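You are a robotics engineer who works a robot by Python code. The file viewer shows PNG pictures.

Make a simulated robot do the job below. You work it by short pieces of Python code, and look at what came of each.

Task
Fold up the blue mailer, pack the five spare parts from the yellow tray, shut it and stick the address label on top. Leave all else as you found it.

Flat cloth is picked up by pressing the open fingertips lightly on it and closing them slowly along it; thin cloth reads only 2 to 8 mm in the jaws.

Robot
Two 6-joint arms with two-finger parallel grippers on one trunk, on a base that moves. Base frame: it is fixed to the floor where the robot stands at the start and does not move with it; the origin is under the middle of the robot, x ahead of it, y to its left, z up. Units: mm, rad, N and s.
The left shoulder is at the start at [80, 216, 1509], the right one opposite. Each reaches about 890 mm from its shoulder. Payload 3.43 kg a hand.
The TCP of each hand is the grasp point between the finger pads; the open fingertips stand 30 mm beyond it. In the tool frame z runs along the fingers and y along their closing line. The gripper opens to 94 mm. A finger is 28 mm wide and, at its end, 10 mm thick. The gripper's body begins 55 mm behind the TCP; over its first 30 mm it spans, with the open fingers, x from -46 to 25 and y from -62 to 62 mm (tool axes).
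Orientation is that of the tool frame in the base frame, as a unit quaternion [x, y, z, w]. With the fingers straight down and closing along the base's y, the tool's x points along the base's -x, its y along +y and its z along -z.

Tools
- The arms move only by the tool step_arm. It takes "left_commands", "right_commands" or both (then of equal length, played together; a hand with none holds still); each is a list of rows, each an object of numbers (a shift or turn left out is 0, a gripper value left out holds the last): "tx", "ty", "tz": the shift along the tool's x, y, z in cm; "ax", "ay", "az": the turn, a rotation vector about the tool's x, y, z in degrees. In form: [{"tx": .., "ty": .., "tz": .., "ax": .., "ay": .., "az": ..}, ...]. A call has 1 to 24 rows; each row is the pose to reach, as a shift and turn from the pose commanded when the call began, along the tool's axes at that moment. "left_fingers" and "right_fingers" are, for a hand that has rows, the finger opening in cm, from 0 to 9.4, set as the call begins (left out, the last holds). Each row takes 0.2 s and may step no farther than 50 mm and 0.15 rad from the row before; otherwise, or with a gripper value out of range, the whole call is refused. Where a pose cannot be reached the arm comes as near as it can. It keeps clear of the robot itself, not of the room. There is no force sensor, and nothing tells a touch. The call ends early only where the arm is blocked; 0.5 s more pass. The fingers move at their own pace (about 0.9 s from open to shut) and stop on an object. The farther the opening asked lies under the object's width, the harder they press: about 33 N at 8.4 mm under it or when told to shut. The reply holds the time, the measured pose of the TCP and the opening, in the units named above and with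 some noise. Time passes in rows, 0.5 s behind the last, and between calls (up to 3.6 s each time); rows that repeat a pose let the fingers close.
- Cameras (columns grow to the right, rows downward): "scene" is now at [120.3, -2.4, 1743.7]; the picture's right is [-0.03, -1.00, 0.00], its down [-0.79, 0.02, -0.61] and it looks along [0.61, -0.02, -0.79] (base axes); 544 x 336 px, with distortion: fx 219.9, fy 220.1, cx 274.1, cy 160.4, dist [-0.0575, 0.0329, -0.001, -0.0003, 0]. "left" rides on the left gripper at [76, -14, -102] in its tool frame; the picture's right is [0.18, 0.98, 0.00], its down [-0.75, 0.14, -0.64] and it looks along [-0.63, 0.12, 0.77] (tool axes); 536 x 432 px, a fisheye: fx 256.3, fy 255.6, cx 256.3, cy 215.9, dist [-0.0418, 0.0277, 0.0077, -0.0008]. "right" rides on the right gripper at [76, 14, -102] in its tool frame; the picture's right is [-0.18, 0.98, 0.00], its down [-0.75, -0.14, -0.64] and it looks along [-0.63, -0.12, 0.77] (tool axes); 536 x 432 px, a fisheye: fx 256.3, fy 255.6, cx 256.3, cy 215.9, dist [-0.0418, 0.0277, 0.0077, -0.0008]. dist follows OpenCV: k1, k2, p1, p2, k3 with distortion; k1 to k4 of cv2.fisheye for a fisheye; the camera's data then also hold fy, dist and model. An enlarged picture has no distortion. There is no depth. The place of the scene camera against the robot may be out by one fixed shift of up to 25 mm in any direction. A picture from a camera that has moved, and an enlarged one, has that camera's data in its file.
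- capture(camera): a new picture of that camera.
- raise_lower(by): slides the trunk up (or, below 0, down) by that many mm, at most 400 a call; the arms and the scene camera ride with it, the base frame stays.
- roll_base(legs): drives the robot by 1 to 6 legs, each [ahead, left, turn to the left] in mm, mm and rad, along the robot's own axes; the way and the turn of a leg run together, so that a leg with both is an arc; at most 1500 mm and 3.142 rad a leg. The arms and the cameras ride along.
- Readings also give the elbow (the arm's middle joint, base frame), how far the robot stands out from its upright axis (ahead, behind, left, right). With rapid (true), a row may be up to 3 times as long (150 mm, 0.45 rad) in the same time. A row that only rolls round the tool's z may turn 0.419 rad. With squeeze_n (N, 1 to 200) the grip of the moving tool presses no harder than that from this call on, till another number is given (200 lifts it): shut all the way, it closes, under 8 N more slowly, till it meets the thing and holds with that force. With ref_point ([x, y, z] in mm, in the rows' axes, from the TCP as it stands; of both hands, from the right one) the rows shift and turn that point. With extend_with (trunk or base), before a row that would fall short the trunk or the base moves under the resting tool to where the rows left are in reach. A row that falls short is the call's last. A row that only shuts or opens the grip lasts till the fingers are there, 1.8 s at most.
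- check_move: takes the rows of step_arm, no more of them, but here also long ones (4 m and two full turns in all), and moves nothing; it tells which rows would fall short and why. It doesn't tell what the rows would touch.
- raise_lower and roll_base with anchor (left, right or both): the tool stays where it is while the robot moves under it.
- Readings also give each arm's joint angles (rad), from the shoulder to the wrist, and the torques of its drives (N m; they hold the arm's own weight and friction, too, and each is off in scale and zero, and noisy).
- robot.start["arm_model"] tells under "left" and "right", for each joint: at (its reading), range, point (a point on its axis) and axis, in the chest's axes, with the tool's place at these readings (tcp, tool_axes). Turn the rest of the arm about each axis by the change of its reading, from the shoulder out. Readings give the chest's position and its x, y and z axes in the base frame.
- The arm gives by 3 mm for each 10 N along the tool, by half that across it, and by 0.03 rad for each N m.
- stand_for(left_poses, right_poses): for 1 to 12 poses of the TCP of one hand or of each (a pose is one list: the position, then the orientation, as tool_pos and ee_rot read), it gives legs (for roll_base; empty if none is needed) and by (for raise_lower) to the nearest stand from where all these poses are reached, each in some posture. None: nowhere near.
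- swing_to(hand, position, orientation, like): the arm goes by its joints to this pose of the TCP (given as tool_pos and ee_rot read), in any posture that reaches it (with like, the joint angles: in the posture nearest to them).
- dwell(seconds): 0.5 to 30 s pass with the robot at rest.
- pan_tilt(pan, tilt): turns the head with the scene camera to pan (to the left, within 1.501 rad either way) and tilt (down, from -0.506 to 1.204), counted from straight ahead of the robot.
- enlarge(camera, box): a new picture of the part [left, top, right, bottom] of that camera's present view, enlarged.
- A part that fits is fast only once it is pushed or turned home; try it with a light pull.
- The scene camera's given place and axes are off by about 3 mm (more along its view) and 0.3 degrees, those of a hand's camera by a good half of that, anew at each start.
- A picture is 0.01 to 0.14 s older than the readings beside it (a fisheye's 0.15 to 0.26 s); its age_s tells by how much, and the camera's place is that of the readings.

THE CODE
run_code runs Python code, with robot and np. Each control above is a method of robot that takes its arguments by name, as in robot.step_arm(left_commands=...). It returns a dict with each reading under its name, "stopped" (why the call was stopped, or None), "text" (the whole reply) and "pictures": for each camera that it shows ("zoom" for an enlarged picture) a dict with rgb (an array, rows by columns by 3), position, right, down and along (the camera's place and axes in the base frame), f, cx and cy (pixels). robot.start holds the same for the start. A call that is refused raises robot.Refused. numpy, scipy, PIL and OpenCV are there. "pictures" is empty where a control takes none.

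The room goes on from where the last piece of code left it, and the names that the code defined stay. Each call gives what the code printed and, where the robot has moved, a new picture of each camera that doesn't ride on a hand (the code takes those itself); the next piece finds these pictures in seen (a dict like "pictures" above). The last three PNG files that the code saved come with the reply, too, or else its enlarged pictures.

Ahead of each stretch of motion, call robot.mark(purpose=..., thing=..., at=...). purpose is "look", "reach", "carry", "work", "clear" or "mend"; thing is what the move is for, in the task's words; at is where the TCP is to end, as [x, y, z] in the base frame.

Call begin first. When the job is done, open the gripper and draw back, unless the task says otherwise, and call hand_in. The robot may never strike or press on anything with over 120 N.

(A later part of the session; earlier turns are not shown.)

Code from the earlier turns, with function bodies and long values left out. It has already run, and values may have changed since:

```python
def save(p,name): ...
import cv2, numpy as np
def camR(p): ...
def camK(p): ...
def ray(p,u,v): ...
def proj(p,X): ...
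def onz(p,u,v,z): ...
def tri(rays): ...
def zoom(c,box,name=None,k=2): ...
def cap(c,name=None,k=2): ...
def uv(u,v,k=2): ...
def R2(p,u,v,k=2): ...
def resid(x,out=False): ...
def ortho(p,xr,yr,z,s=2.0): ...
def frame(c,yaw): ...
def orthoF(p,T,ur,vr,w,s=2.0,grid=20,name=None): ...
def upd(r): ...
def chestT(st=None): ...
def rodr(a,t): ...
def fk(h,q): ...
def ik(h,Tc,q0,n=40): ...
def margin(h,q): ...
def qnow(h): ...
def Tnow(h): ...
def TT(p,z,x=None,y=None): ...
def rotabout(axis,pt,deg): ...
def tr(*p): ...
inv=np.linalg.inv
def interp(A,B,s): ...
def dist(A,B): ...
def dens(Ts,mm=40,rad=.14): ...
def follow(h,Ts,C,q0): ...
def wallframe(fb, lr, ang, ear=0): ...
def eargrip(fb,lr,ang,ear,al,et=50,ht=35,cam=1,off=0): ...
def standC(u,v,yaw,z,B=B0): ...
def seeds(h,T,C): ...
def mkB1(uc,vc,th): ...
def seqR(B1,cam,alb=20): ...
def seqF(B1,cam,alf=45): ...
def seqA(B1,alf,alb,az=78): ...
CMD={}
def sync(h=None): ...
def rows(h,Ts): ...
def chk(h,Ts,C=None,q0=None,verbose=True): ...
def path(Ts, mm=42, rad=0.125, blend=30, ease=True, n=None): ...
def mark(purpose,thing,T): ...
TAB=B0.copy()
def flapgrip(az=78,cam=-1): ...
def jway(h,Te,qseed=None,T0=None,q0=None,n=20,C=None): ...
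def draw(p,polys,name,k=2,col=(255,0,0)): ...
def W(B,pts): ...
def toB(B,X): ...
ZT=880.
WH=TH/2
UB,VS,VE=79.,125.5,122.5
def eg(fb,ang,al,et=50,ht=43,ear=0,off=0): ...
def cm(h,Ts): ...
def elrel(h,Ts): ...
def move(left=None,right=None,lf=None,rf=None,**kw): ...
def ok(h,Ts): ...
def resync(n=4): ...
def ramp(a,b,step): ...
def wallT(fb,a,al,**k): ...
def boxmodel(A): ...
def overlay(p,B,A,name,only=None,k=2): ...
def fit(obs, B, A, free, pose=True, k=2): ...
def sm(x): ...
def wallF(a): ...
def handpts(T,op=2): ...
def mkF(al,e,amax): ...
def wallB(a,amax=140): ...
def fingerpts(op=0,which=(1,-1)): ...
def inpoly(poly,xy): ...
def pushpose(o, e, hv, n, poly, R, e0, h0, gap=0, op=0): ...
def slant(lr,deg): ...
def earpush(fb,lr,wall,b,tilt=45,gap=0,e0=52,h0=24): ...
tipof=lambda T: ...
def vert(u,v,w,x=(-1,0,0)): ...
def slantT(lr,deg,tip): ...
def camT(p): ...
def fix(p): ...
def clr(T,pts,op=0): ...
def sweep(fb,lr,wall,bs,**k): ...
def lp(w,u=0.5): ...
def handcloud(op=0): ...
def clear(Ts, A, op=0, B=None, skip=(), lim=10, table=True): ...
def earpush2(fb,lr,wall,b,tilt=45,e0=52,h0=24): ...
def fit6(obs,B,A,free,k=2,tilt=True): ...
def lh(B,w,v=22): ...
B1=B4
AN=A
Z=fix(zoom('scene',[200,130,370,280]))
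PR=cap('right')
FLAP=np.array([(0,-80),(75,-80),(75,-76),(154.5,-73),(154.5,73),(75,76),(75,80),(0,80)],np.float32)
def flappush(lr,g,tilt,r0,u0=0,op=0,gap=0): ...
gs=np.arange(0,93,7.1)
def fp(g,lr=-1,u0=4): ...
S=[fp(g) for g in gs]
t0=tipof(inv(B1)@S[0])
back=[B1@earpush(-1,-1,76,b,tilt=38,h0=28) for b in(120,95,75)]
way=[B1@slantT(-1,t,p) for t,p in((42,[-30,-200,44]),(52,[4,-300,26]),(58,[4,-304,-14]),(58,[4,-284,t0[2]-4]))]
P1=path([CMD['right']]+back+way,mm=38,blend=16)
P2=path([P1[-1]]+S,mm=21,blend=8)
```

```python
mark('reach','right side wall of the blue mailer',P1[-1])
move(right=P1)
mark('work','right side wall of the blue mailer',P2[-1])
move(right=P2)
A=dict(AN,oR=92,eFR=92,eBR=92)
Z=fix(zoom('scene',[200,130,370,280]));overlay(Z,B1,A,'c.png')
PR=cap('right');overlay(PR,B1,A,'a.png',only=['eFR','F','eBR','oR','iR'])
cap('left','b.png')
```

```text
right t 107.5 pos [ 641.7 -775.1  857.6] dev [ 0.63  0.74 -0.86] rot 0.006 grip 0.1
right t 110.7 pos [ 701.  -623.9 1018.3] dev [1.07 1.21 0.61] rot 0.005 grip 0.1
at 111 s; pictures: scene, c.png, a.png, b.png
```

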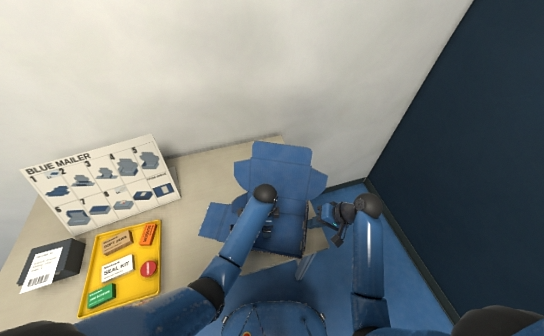

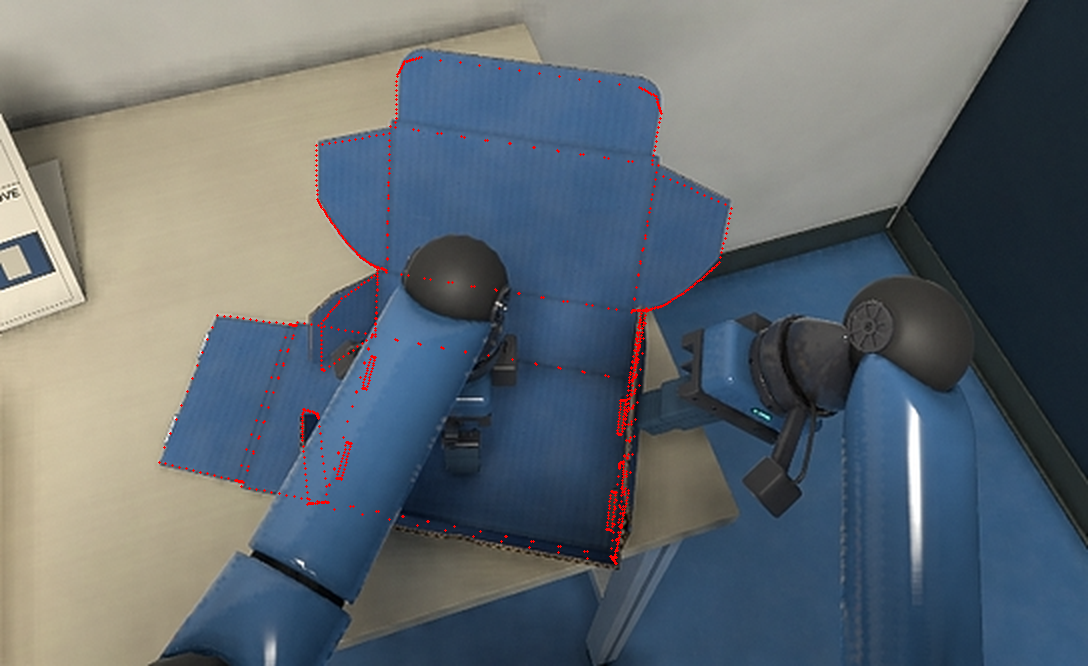

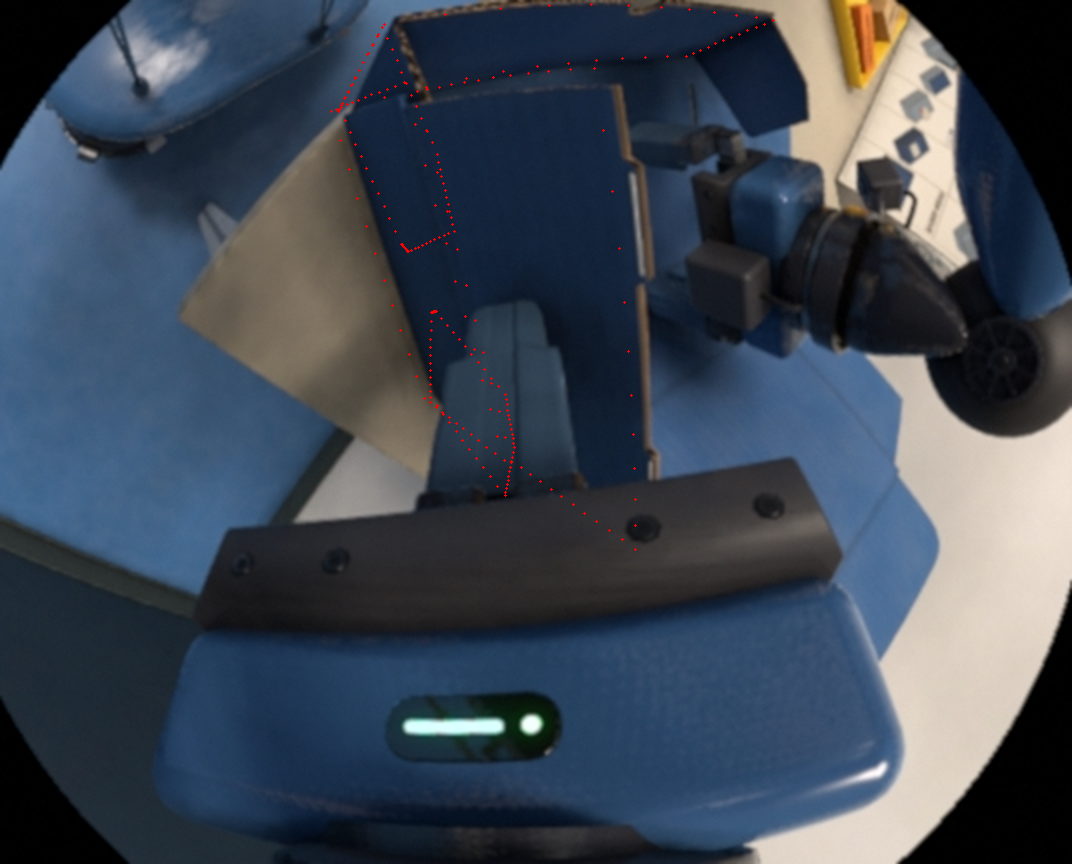

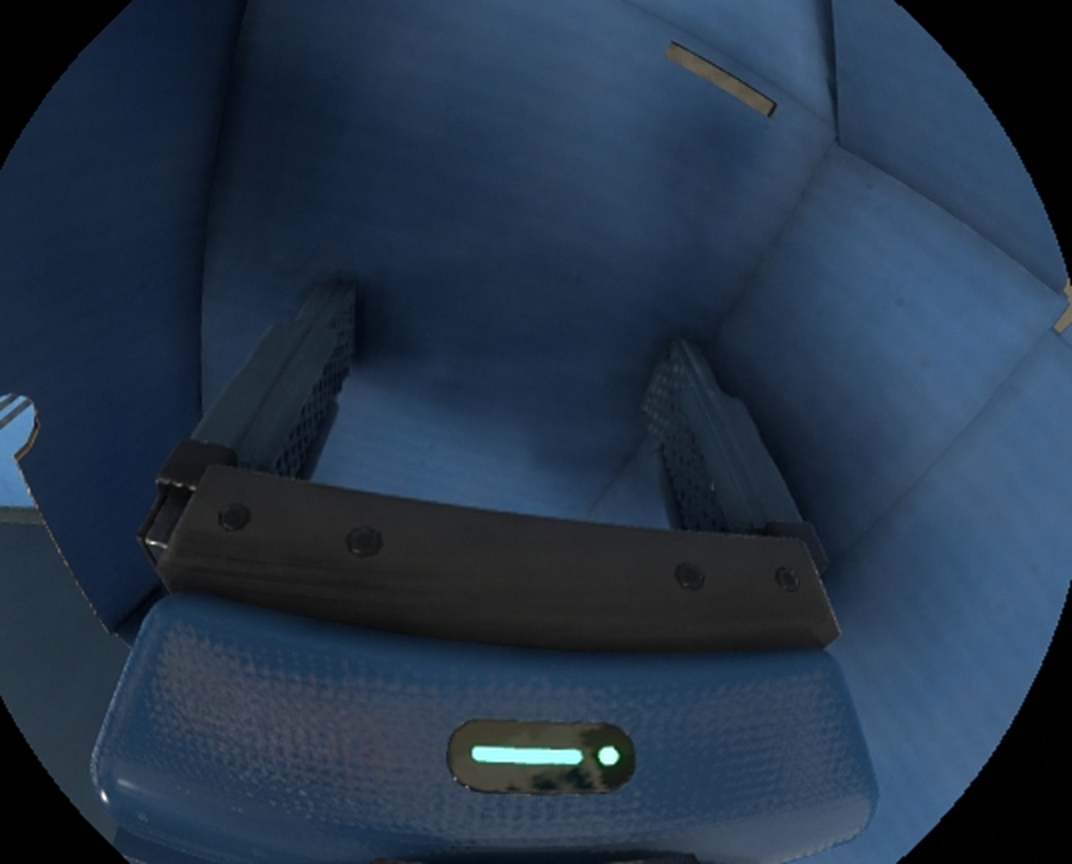

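```python
B5=chestT()@tr(465,15,0);B5=frame([B5[0,3],B5[1,3],ZT],np.degrees(np.arctan2(B5[1,0],B5[0,0])))
print(toB(TAB,B5[:3,3]),toB(B1,B5[:3,3]))
def fwgrip(B,ang,v=-35,h=26):
    o,e,hv,n=wallframe(-1,1,ang);p=np.array([-UB-1,v,WH+1])+hv*(h+30)
    return B@TT(p,-hv,x=[0,-1,0])
AN.update(F=70,oR=48,eFR=73,eBR=72,eBL=62,eFL=70)
Pe=path([CMD['right']]+[fp(g) for g in(82,70,58,48)]+[flappush(-1,44,48,122,4,gap=10)],mm=26,blend=8)
q1=chk('right',Pe)[0]
hovR=fwgrip(B1,70,h=100)
up=B1@slantT(-1,30,[-20,-235,150])
J=jway('right',hovR,qseed=[-.6,-.2,2.0,0,-1.5,2.0],T0=up,q0=ik('right',inv(chestT())@up,q1)[0])
PRr=path([Pe[-1],B1@slantT(-1,44,[0,-252,110])]+J,mm=44,rad=.145,blend=16)
hovL=B5@slantT(1,45,[-30,330,95])
upL=lh(B1,95,v=45)@tr(0,0,0);upL[:3,3]=CMD['left'][:3,3]+[0,0,92];upL[:3,:3]=CMD['left'][:3,:3]
JL=jway('left',hovL,qseed=[.5,.2,1.6,.75,-1.9,-.3],T0=upL)
PLl=path([CMD['left']]+JL,mm=44,rad=.145,blend=16)
n=max(len(PRr),len(PLl));print(len(PRr),len(PLl))
PRr=path([Pe[-1],B1@slantT(-1,44,[0,-252,110])]+J,mm=44,rad=.145,blend=16,n=n);PLl=path([CMD['left']]+JL,mm=44,rad=.145,blend=16,n=n)
print([tipof(inv(B1)@T).round().tolist() for T in PRr]);print([tipof(inv(B1)@T).round().tolist() for T in PLl])
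clear(PRr,AN,40);clear(PLl[:4],AN,92);clear(PLl[4:],AN,30)
g1=ok('right',Pe+PRr+dens([hovR,fwgrip(B1,70),fwgrip(B5,70)]));g2=ok('left',PLl)
```

```text
[-39.19 -55.65   0.  ] [26.1  20.64  0.  ]
right n 6 err 0.000 mg [1.28 1.03 0.55 2.   0.1  2.8 ] qend [ 0.59 -0.08  1.73  0.82 -1.91 -0.19] elbow z 1114 maxdq 0.11
16 15
[[2.0, -242.0, 90.0], [-7.0, -246.0, 123.0], [-18.0, -235.0, 145.0], [-23.0, -214.0, 140.0], [-27.0, -193.0, 130.0], [-33.0, -174.0, 121.0], [-39.0, -156.0, 113.0], [-46.0, -140.0, 107.0], [-54.0, -124.0, 102.0], [-62.0, -109.0, 98.0], [-70.0, -95.0, 95.0], [-79.0, -81.0, 93.0], [-89.0, -68.0, 93.0], [-99.0, -54.0, 93.0], [-109.0, -41.0, 95.0], [-114.0, -35.0, 96.0]]
[[20.0, 24.0, 24.0], [20.0, 24.0, 65.0], [21.0, 39.0, 89.0], [22.0, 65.0, 85.0], [21.0, 91.0, 82.0], [19.0, 116.0, 79.0], [15.0, 141.0, 78.0], [10.0, 166.0, 77.0], [3.0, 190.0, 77.0], [-5.0, 214.0, 78.0], [-14.0, 237.0, 79.0], [-25.0, 260.0, 82.0], [-36.0, 283.0, 85.0], [-50.0, 305.0, 88.0], [-65.0, 327.0, 93.0], [-72.0, 337.0, 95.0]]
near: {('finger', 'iR'): (1.9, 0)}
near: {}
near: {('finger', 'eBL'): (6.8, 2)}
right n 26 err 0.000 mg [ 0.91  0.94  0.38  2.   -0.1   2.16] qend [-0.74 -0.18  1.9  -0.23 -1.47 -0.84] elbow z 1114 maxdq 0.18
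CM right 13 right hand would fall short: row 4, 5, 6 (row 4: joint 5 at its end (1 is at the shoulder); short by 16.0 mm and 0.035 rad; another posture of the arm reaches the last pose; with extend_with the robot looks for a place from which the rows are in reach)
left n 16 err 0.000 mg [ 1.17  1.35  0.89  2.17 -0.12  1.88] qend [ 0.69  0.3   1.38  0.69 -2.13 -0.45] elbow z 1130 maxdq 0.12
CM left 16 left hand would fall short: row 10, 11, 12, 13, 14, 15, 16 (row 10: joint 5 at its end (1 is at the shoulder); short by 28.0 mm and 0.14 rad; no clear posture reaches the last pose from here; it does with the base -71.0 mm ahead and 71.0 to the left; it does with the tool turned by [0.157, -0.157, 0.122] rad about the base axes; with extend_with the robot looks for a place from which the rows are in reach)
at 111 s; pictures: scene
```

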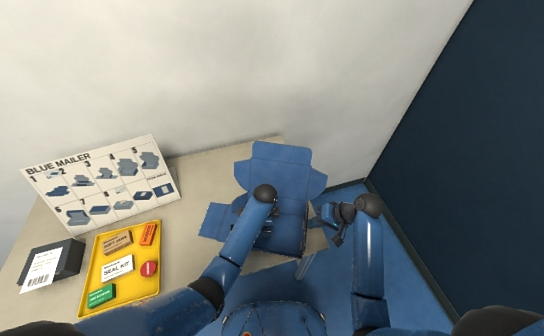

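```python
def relax(h,Ts,q0=None,lim=1.93):
    C=chestT();q=qnow(h) if q0 is None else q0;out=[]
    for T in Ts:
        T=T.copy()
        for it in range(8):
            q,e=ik(h,inv(C)@T,q);ex=abs(q[4])-lim
            if ex<=0.002:break
            ax=C[:3,:3]@fk(h,q)[2][4];T=rotabout(ax,tipof(T),-np.sign(q[4])*np.degrees(ex))@T
        out.append(T)
    return out
def yawed(T,deg,pitch=0):
    p=tipof(T);return rotabout([0,0,1],p,deg)@T
def attip(T,B,tip):
    T=T.copy();T[:3,3]+=W(B,tip)[0]-tipof(T);return T
R0=Pe[-1]
wayR=[R0,attip(interp(R0,hovR,.12),B1,[-4,-254,112]),attip(interp(R0,hovR,.35),B1,[-25,-235,142]),attip(interp(R0,hovR,.62),B1,[-70,-160,120]),hovR]
YL=22
hovL=yawed(B5@slantT(1,46,[-28,325,70]),YL)
wayL=[CMD['left'],tr(0,0,96)@CMD['left'],attip(interp(CMD['left'],hovL,.4),B1,[5,160,102]),attip(interp(CMD['left'],hovL,.75),B1,[-35,260,90]),hovL]
wR=relax('right',dens(wayR,12,.04),q1);wL=relax('left',dens(wayL,12,.04))
n=max(len(path([R0]+wR,mm=44,rad=.145,blend=16)),len(path([CMD['left']]+wL,mm=44,rad=.145,blend=16)))
PRr=path([R0]+wR,blend=16,n=n);PLl=path([CMD['left']]+wL,blend=16,n=n)
def steps(h,P,T0=None):
    S=[CMD[h] if T0 is None else T0]+P;d=np.array([dist(a,b) for a,b in zip(S[:-1],S[1:])]);print('max step',d.max(0));return (d.max(0)<[49.5,.149]).all()
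steps('right',PRr,R0);steps('left',PLl)
clear(PRr,AN,40);clear(PLl[:4],AN,92);clear(PLl[4:],AN,30)
g1=ok('right',Pe+PRr+dens([hovR,fwgrip(B1,70),fwgrip(B5,70)]));g2=ok('left',PLl);print(dist(PLl[-1],hovL))
```

```text
max step [23.5   0.12]
max step [46.36  0.14]
near: {('finger', 'iR'): (0.2, 1)}
near: {}
near: {}
right n 28 err 0.000 mg [0.91 0.84 0.24 2.   0.08 2.16] qend [-0.74 -0.18  1.9  -0.23 -1.47 -0.84] elbow z 1114 maxdq 0.17
CM right 14 every row is in reach
left n 18 err 0.000 mg [1.1  1.26 0.76 2.08 0.08 1.88] qend [ 0.76  0.14  1.51  0.78 -1.9  -0.21] elbow z 1122 maxdq 0.14
CM left 18 every row is in reach
(np.float64(0.0), 4.125495270209982e-17)
at 111 s; pictures: scene
```

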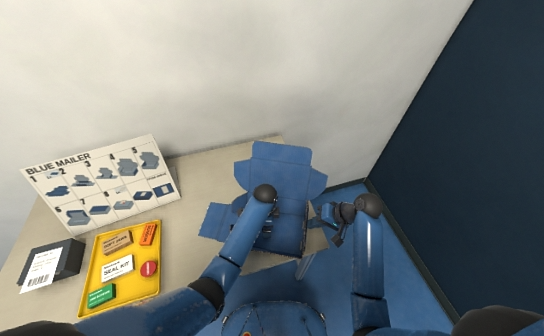

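```python
mark('clear','right side wall of the blue mailer',Pe[-1])
move(right=Pe)
Z=fix(zoom('scene',[200,130,370,280]));overlay(Z,B1,AN,'c.png')
PR=cap('right');overlay(PR,B1,AN,'a.png',only=['eFR','F','eBR','oR','iR'])
```

```text
right t 112.4 pos [ 661.2 -724.2  967.3] dev [-0.11 -0.19  0.22] rot 0.004 grip 0.1
at 112 s; pictures: scene, c.png, a.png
```

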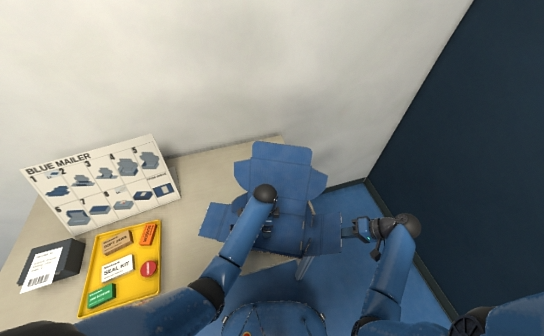

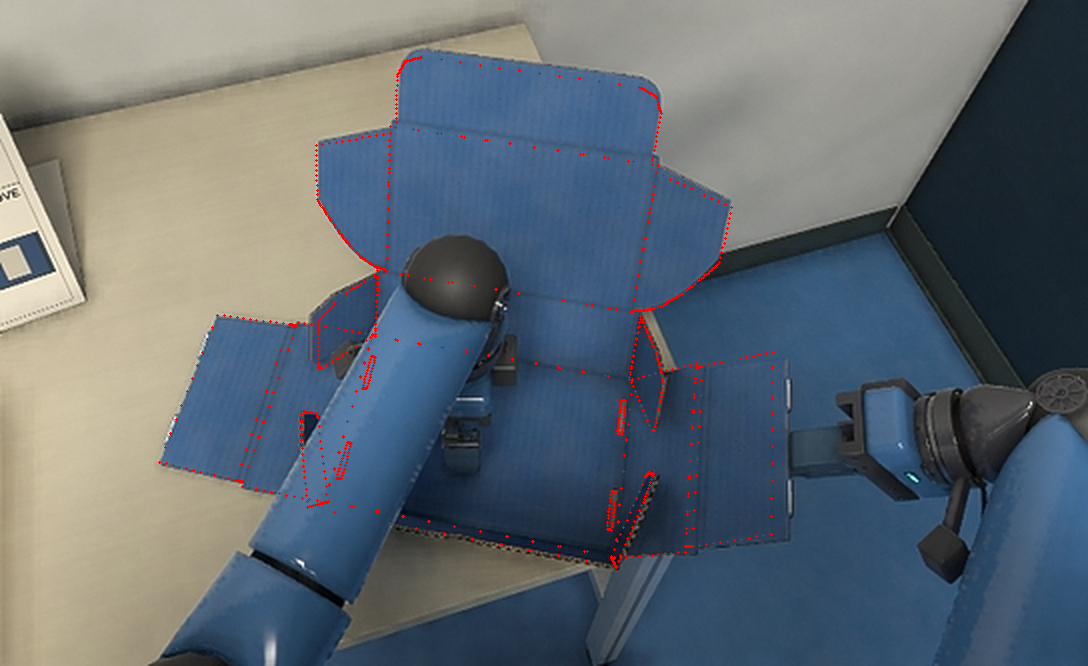

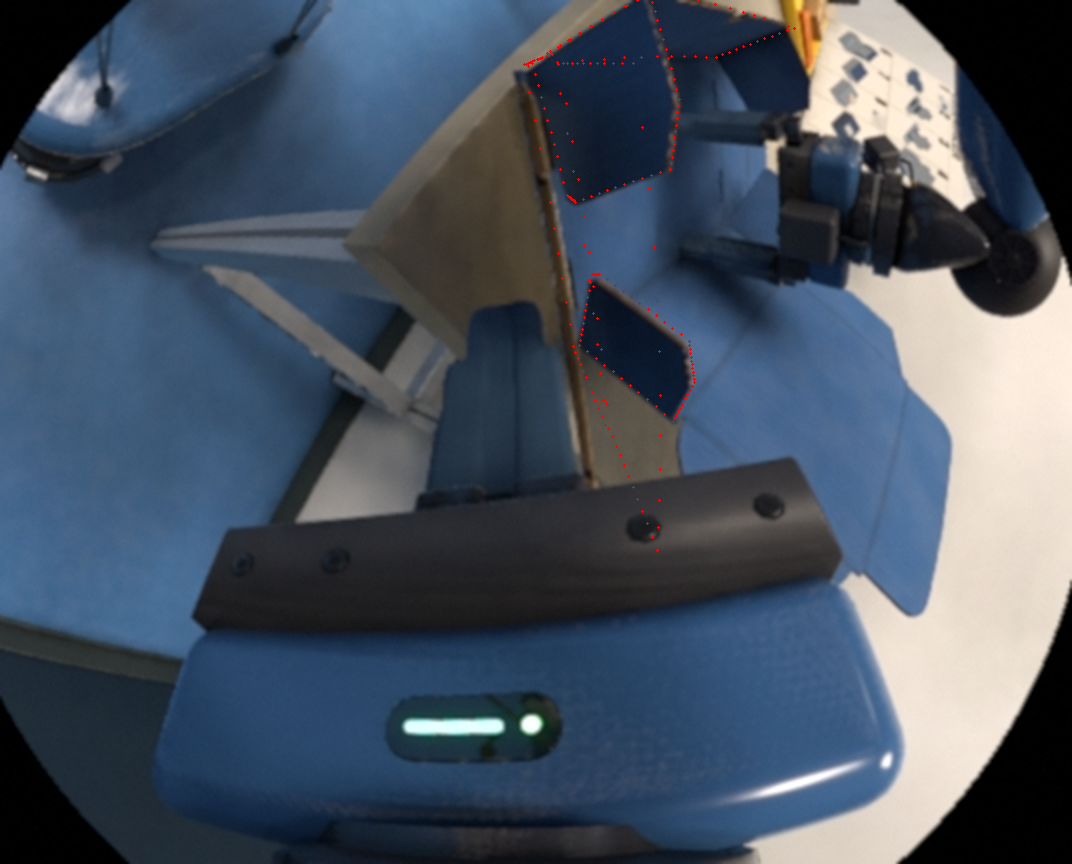

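```python
AN.update(oR=40,F=69)
R0=CMD['right'];print(tipof(inv(B1)@R0))
hovR=fwgrip(B1,69,h=98)
wayR=[R0,attip(interp(R0,hovR,.06),B1,[0,-272,108]),attip(interp(R0,hovR,.3),B1,[-20,-255,142]),attip(interp(R0,hovR,.62),B1,[-70,-165,118]),hovR]
wR=relax('right',dens(wayR,12,.04))
PRr=path([R0]+wR,blend=16,n=n)
steps('right',PRr);clear(PRr[:2],AN,10);clear(PRr[2:],AN,40)
if ok('right',PRr) and ok('left',PLl):
    mark('reach','front wall of the blue mailer',fwgrip(B1,69))
    move(left=PLl[:3],right=PRr[:3]) if False else None
    move(left=PLl,right=PRr,rf=36,lf=0)
    Z=fix(zoom('scene',[180,130,370,280]));overlay(Z,B1,AN,'c.png')
    PR=cap('right');overlay(PR,B1,AN,'a.png')
    PL=cap('left');overlay(PL,B1,AN,'b.png')
```

```text
[   4.   -231.51   67.  ]
max step [28.95  0.12]
near: {('finger', 'iR'): (0.0, 0)}
near: {}
right n 18 err 0.000 mg [0.9  0.82 0.23 2.05 0.08 2.36] qend [-0.97 -0.21  2.14 -0.34 -1.77 -0.49] elbow z 1114 maxdq 0.17
CM right 18 every row is in reach
left n 18 err 0.000 mg [1.1  1.26 0.76 2.08 0.08 1.88] qend [ 0.76  0.14  1.51  0.78 -1.9  -0.21] elbow z 1122 maxdq 0.14
CM left 18 every row is in reach
left t 117.1 pos [ 801.8 -128.8  970.6] dev [ 0.1   1.29 -0.24] rot 0.003 grip 0.0
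right t 117.1 pos [ 619.3 -473.5 1001.9] dev [-0.63 -0.54  0.25] rot 0.004 grip 36.0
at 117 s; pictures: scene, c.png, a.png, b.png
```

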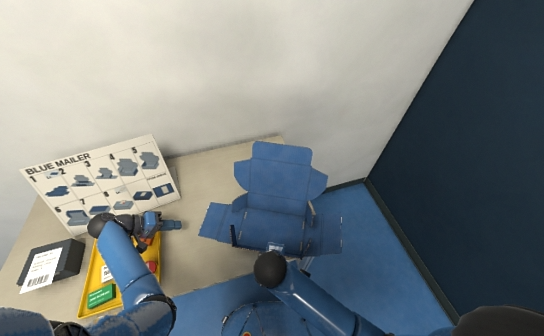

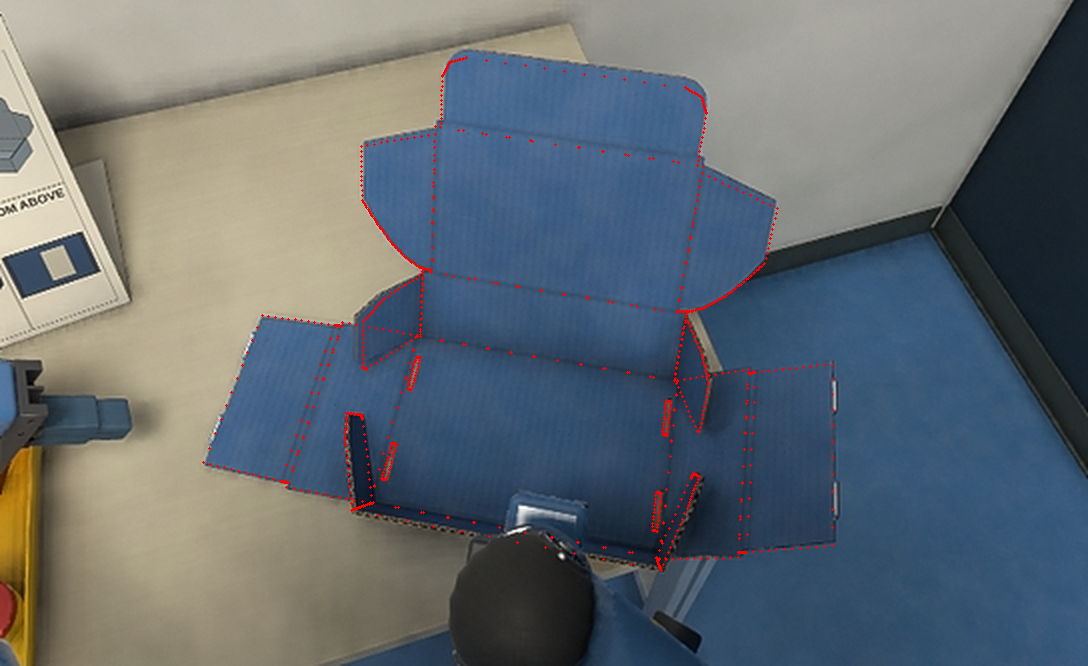

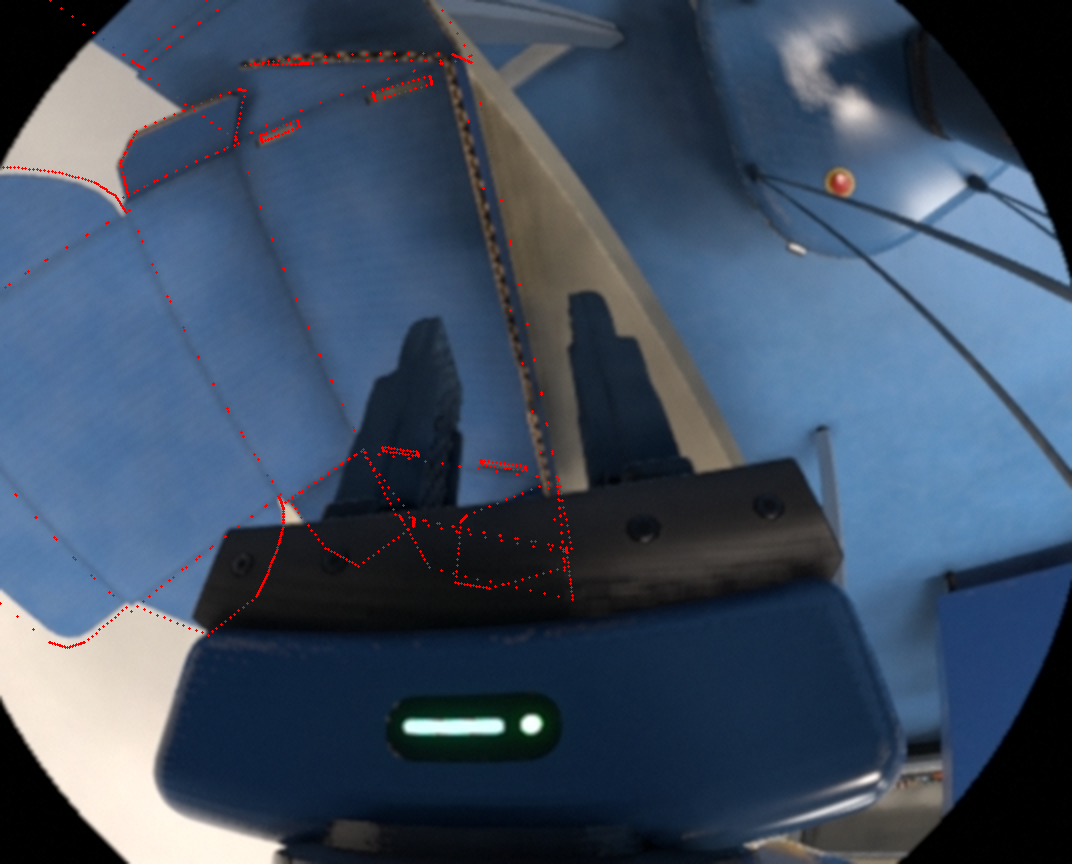

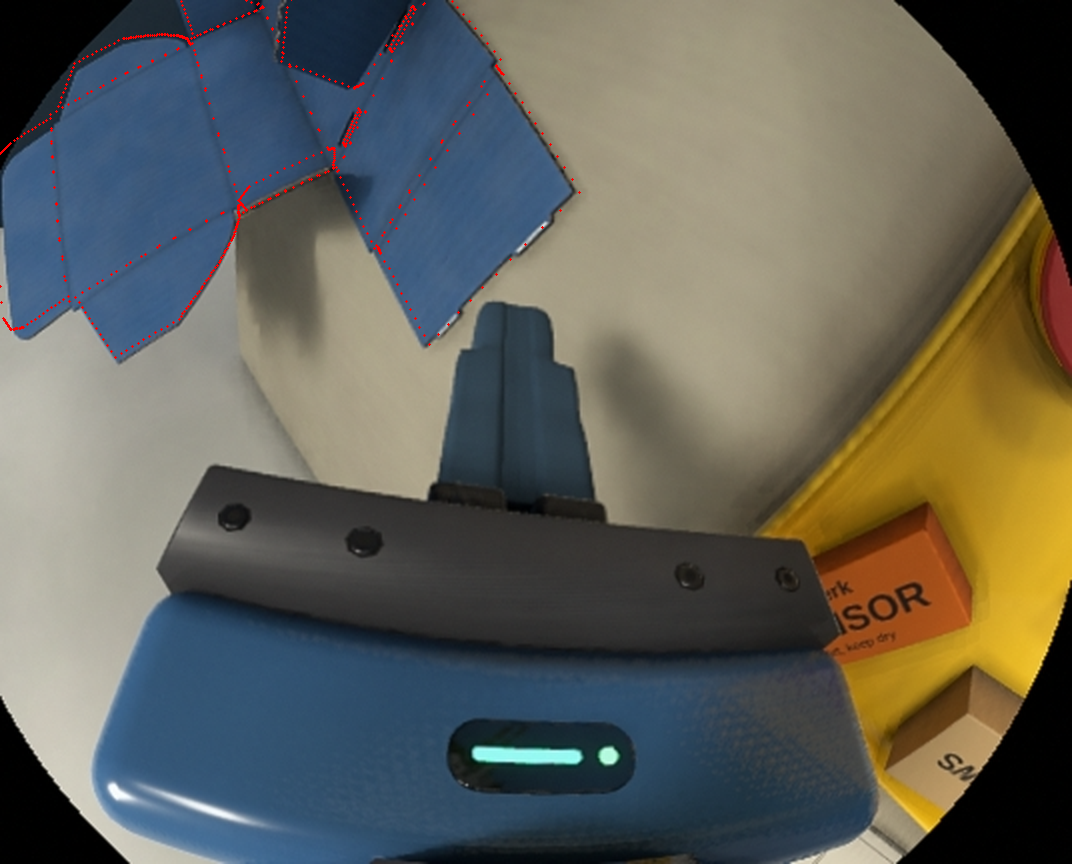

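```python
AN.update(F=70.5,B=60,lid=3,eBL=58)
gR=fwgrip(B1,70.5)
rel=inv(B1)@gR
RHO=9.5
def rolled(B,rho): return B@rotabout([1,0,0],[0,-VS-1,0],rho)
P1=path([CMD['right'],gR],mm=30)
P2=path([interp(B1,B5,s)@rotabout([1,0,0],[0,-VS-1,0],RHO*s)@tr(0,0,min(1,4*s))@rel for s in np.linspace(0,1,8)],mm=16,rad=.06,blend=2)
if ok('right',P1+P2):
    move(right=P1)
    move(right=[CMD['right']],rf=0)
    mark('carry','blue mailer',P2[-1])
    move(right=P2)
    Bt=rolled(B5,RHO)
    Z=fix(zoom('scene',[180,130,370,280]));overlay(Z,Bt,AN,'c.png')
    PL=cap('left');overlay(PL,Bt,AN,'b.png')
```

```text
right n 10 err 0.000 mg [0.92 0.9  0.46 2.53 0.28 2.07] qend [-0.61 -0.25  2.01 -0.06 -1.39 -0.93] elbow z 1116 maxdq 0.09
CM right 10 every row is in reach
right t 118.4 pos [ 644.5 -483.1  934.5] dev [-0.74 -0.26 -0.44] rot 0.003 grip 36.0
right t 119.4 pos [ 644.8 -482.7  935.1] dev [-0.44  0.14  0.16] rot 0.005 grip 7.1
right t 121.1 pos [ 677.1 -505.5  949.7] dev [ 0.11 -0.1  -0.57] rot 0.007 grip 7.0
at 121 s; pictures: scene, c.png, b.png
```

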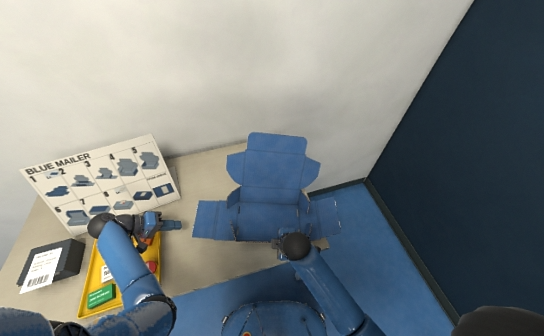

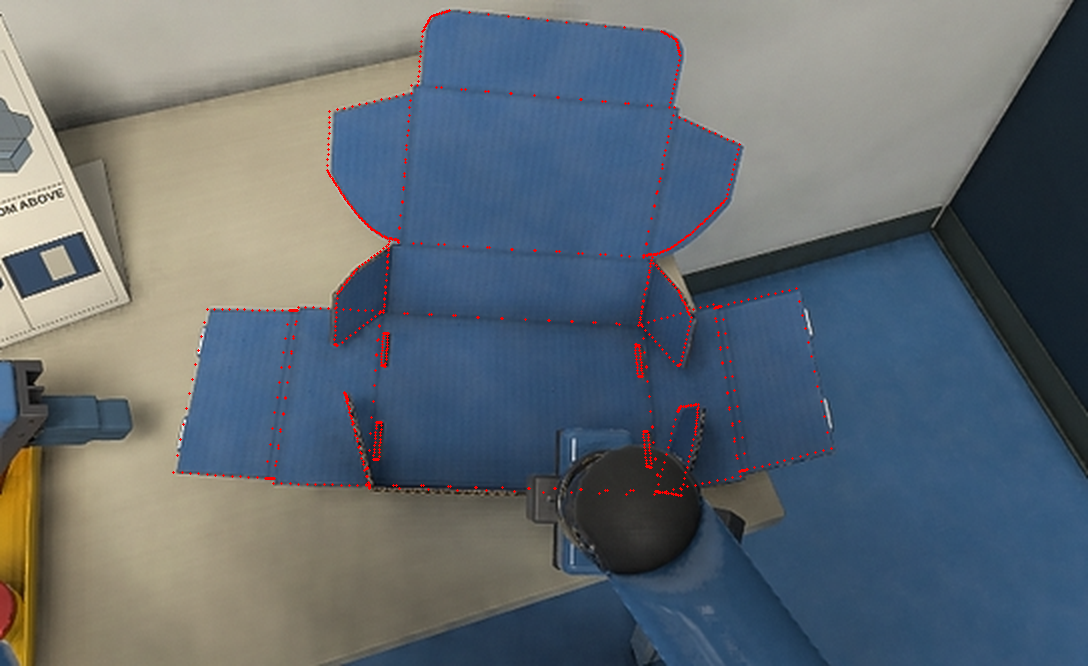

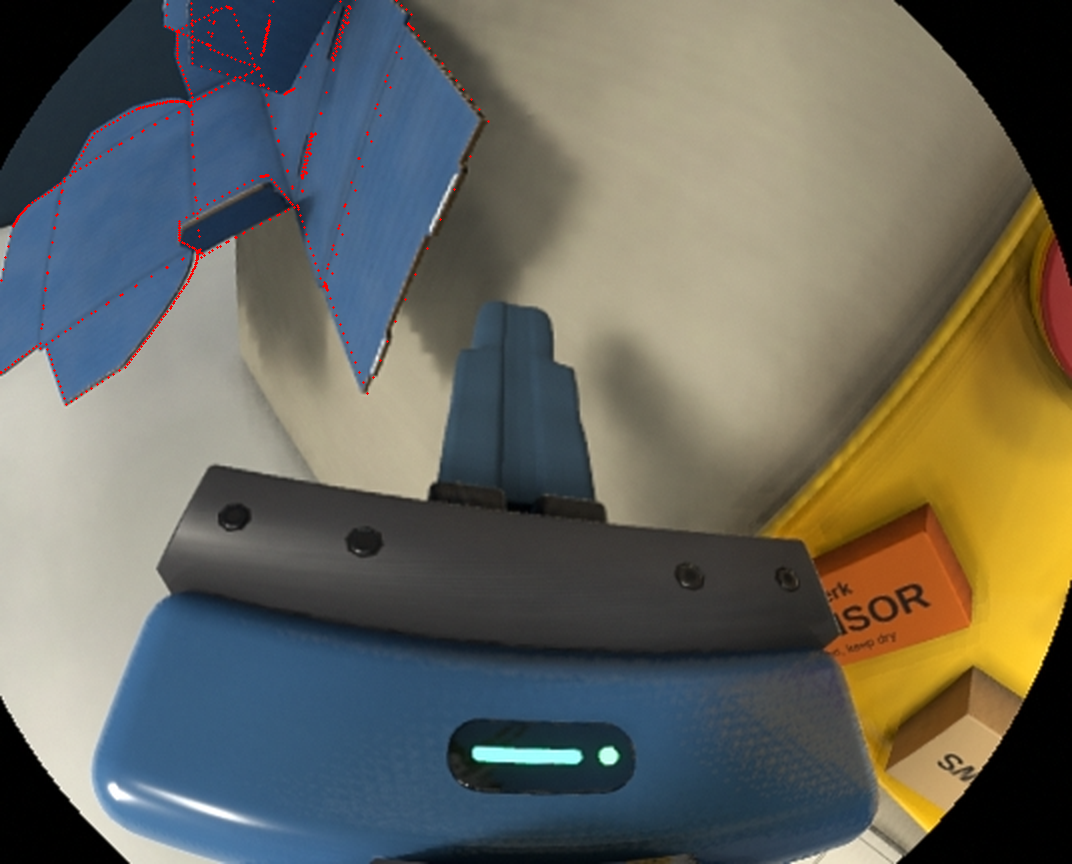

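```python
B1=B5
def flapL(g,rho,tilt,yaw,r0,u0=4,gap=0):
    Bt=rolled(B1,rho);R=Bt[:3,:3].T@B1[:3,:3]@rodr([0,0,1],np.radians(yaw))@slant(1,tilt)
    a=np.radians(g);e=np.array([0,np.cos(a),np.sin(a)]);n=np.array([0,-np.sin(a),np.cos(a)])
    return Bt@pushpose(np.array([0,VS,WH]),e,np.array([1.,0,0]),n,FLAP,R,r0,u0,gap=gap)
def fl(g,gap=0): return flapL(g,RHO*(1-sm(g/32)),54-16*sm((g-25)/65),YL,134-22*sm((g-10)/55),gap=gap)
gs=np.r_[0,ramp(0,103,7.5)]
SLs=[fl(g) for g in gs]
SRs=[rolled(B1,RHO*(1-sm(g/32)))@tr(0,0,1-1.3*sm(g/32))@rel for g in gs]
print([tipof(inv(B1)@T).round().tolist() for T in SLs])
st=fl(0,gap=7)
P1=path([CMD['left'],st@tr(0,0,0)@np.eye(4) if False else attip(st,B1,tipof(inv(B1)@st)+[-18,48,2]),st],mm=30,blend=16)
print([tipof(inv(B1)@T).round().tolist() for T in P1],'lowest',min(np.vstack([W(T,c) for c in handcloud()])[:,2].min() for T in P1)-ZT)
for T in P1[-3:]:
    X=(np.vstack([W(T,c) for c in handcloud()])-TAB[:3,3])@TAB[:3,:3];m=X[:,1]>350;print('over tray min h',X[m,2].min().round() if m.any() else None)
clear(P1,AN,B=rolled(B1,RHO))
steps('left',P1+SLs)
g1=ok('left',P1+SLs)
```

```text
[[4.0, 260.0, 32.0], [4.0, 260.0, 42.0], [4.0, 260.0, 45.0], [4.0, 258.0, 42.0], [4.0, 252.0, 41.0], [4.0, 242.0, 52.0], [4.0, 230.0, 65.0], [4.0, 217.0, 76.0], [4.0, 203.0, 86.0], [4.0, 190.0, 94.0], [4.0, 178.0, 101.0], [4.0, 164.0, 107.0], [4.0, 150.0, 111.0], [4.0, 135.0, 114.0], [4.0, 120.0, 114.0], [4.0, 112.0, 113.0]]
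[[-24.0, 320.0, 58.0], [-17.0, 312.0, 37.0], [-8.0, 293.0, 26.0], [0.0, 271.0, 25.0], [4.0, 261.0, 25.0]] lowest 16.986837807003894
over tray min h 36.0
over tray min h 53.0
over tray min h 94.0
near: {('finger', 'iL'): (6.8, 4)}
max step [24.08  0.07]
left n 21 err 0.000 mg [1.11 1.11 0.64 1.94 0.14 2.61] qend [ 0.13 -0.04  1.92  0.64 -1.67  0.39] elbow z 1114 maxdq 0.13
CM left 21 every row is in reach
at 121 s; pictures: scene
```

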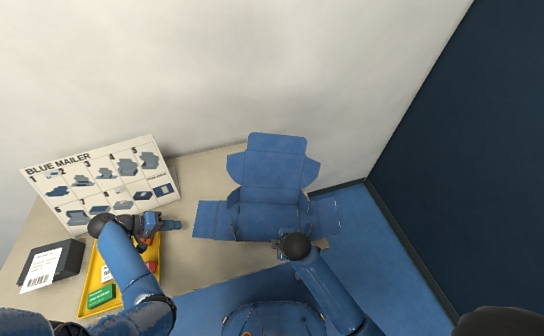

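```python
P1=path([CMD['left'],attip(st,B1,tipof(inv(B1)@st)+[-12,36,10]),st],mm=30,blend=16)
for T in P1:
    X=(np.vstack([W(T,c) for c in handcloud()])-TAB[:3,3])@TAB[:3,:3];m=X[:,1]>365;print('over tray min h',X[m,2].min().round() if m.any() else None,end='; ')
clear(P1,AN,B=rolled(B1,RHO))
mark('reach','left side wall of the blue mailer',st)
move(left=P1)
mark('work','left side wall of the blue mailer',SLs[-1])
move(left=SLs,right=SRs)
A=dict(AN,oL=103,eFL=120,eBL=112)
Z=fix(zoom('scene',[180,130,370,280]));overlay(Z,B1,A,'c.png')
PL=cap('left');overlay(PL,B1,A,'b.png',only=['oL','iL','F','B'])
PR=cap('right');overlay(PR,B1,A,'a.png')
```

```text
over tray min h 78.0; over tray min h 62.0; over tray min h 97.0; over tray min h 104.0; near: {('finger', 'iL'): (6.8, 3)}
left t 122.3 pos [ 822.9 -194.8  922.5] dev [ 0.58  1.31 -0.21] rot 0.007 grip 0.0
left t 125.8 pos [ 800.8 -346.  1017.1] dev [1.15 2.51 0.48] rot 0.007 grip 0.0
right t 125.8 pos [ 677.9 -495.6  937.1] dev [-0.78 -0.55  2.46] rot 0.004 grip 7.1
at 126 s; pictures: scene, c.png, b.png, a.png
```

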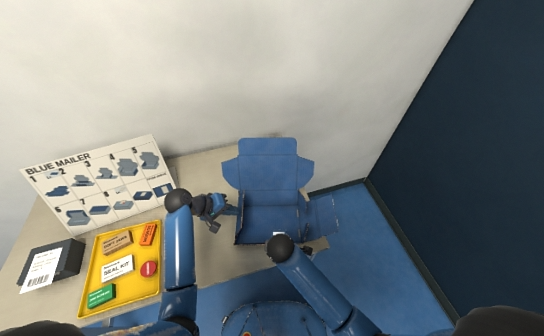

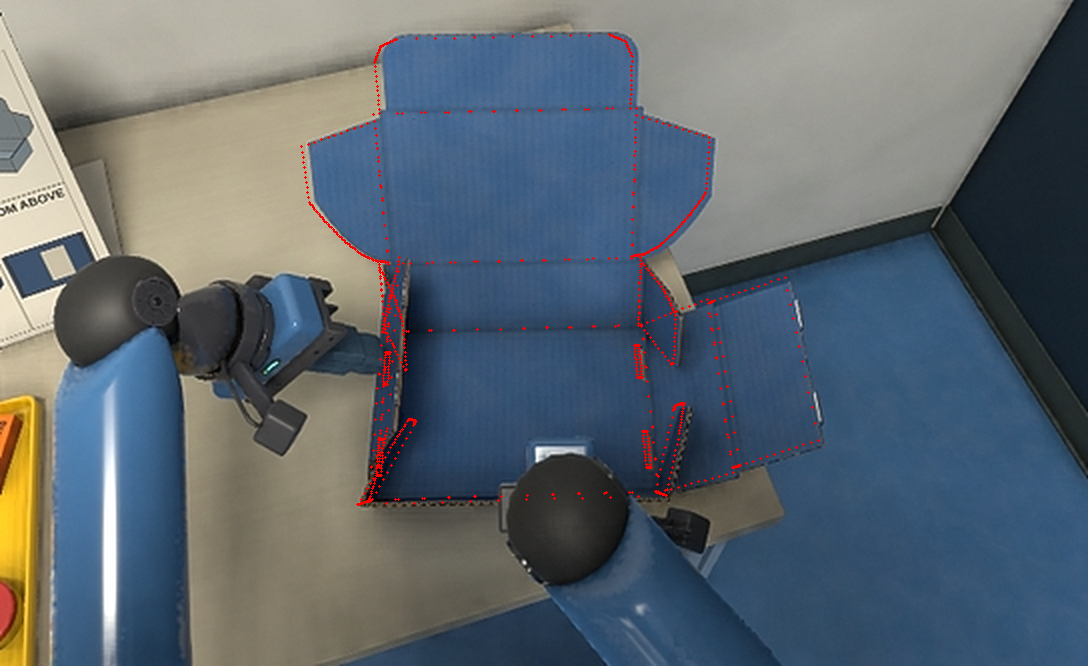

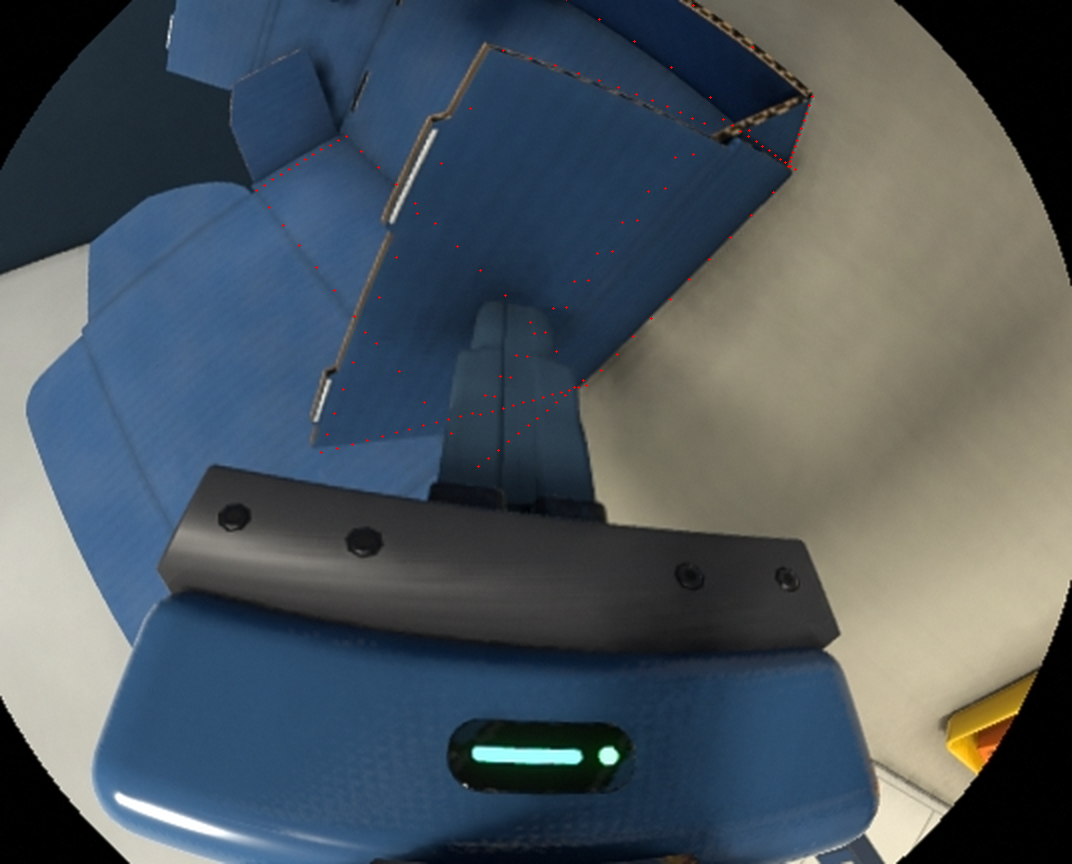

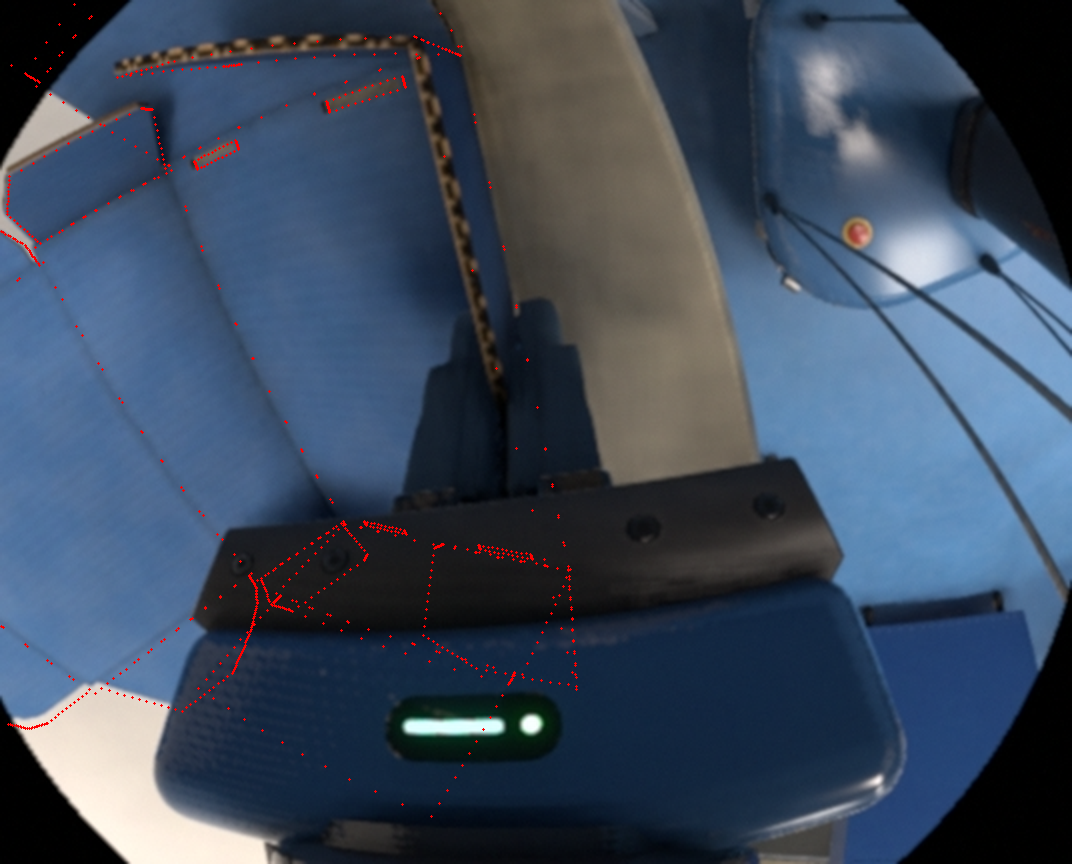

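```python
AN.update(oL=48,sL=3,iL=3,eBL=60,eFL=70)
Pe=path([CMD['left']]+[fl(g) for g in(92,80,68,56,48)]+[fl(44,gap=8)],mm=30,blend=8)
q1=chk('left',Pe)[0];L0=Pe[-1];print(tipof(inv(B1)@L0))
hov=yawed(B1@vert(7,150,101,(0,1,0)),6)
way=[L0,attip(interp(L0,hov,.08),B1,[2,262,118]),attip(interp(L0,hov,.33),B1,[0,245,152]),attip(interp(L0,hov,.7),B1,[3,185,135]),hov]
P=path([L0]+relax('left',dens(way,12,.04),q1,lim=1.985),mm=44,rad=.14,blend=16)
steps('left',P,L0);clear(P[2:4],AN,10);clear(P[4:],AN,90);print(dist(P[-1],hov))
if ok('left',Pe+P):
    mark('reach','left ears of the blue mailer',hov)
    move(left=Pe+P[:3]);move(left=P[3:],lf=90)
    Z=fix(zoom('scene',[180,130,370,280]));overlay(Z,B1,AN,'c.png')
    PL=cap('left');overlay(PL,B1,AN,'b.png',only=['oL','iL','F','B','eBL','eFL','wL'])
    ZL1=zoom('left',[165,70,345,230],'a.png')
```

```text
left n 6 err 0.000 mg [1.32 1.12 0.65 1.98 0.28 2.65] qend [ 0.55  0.05  1.55  0.88 -1.72 -0.08] elbow z 1115 maxdq 0.11
[  4.   230.09  64.4 ]
max step [37.68  0.14]
near: {}
near: {('finger', 'iL'): (5.0, 6)}
(np.float64(0.0), 6.216331270553844e-16)
left n 22 err 0.000 mg [1.28 1.12 0.6  1.98 0.02 1.67] qend [-0.13  0.14  1.83 -0.   -1.98 -1.33] elbow z 1115 maxdq 0.13
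CM left 22 every row is in reach
left t 128.2 pos [ 823.5 -202.2 1031.6] dev [1.15 1.1  0.37] rot 0.008 grip 0.0
left t 131.2 pos [ 812.6 -328.2 1010.8] dev [-0.2  1.3 -0.2] rot 0.008 grip 90.1
at 131 s; pictures: scene, c.png, b.png, a.png
```

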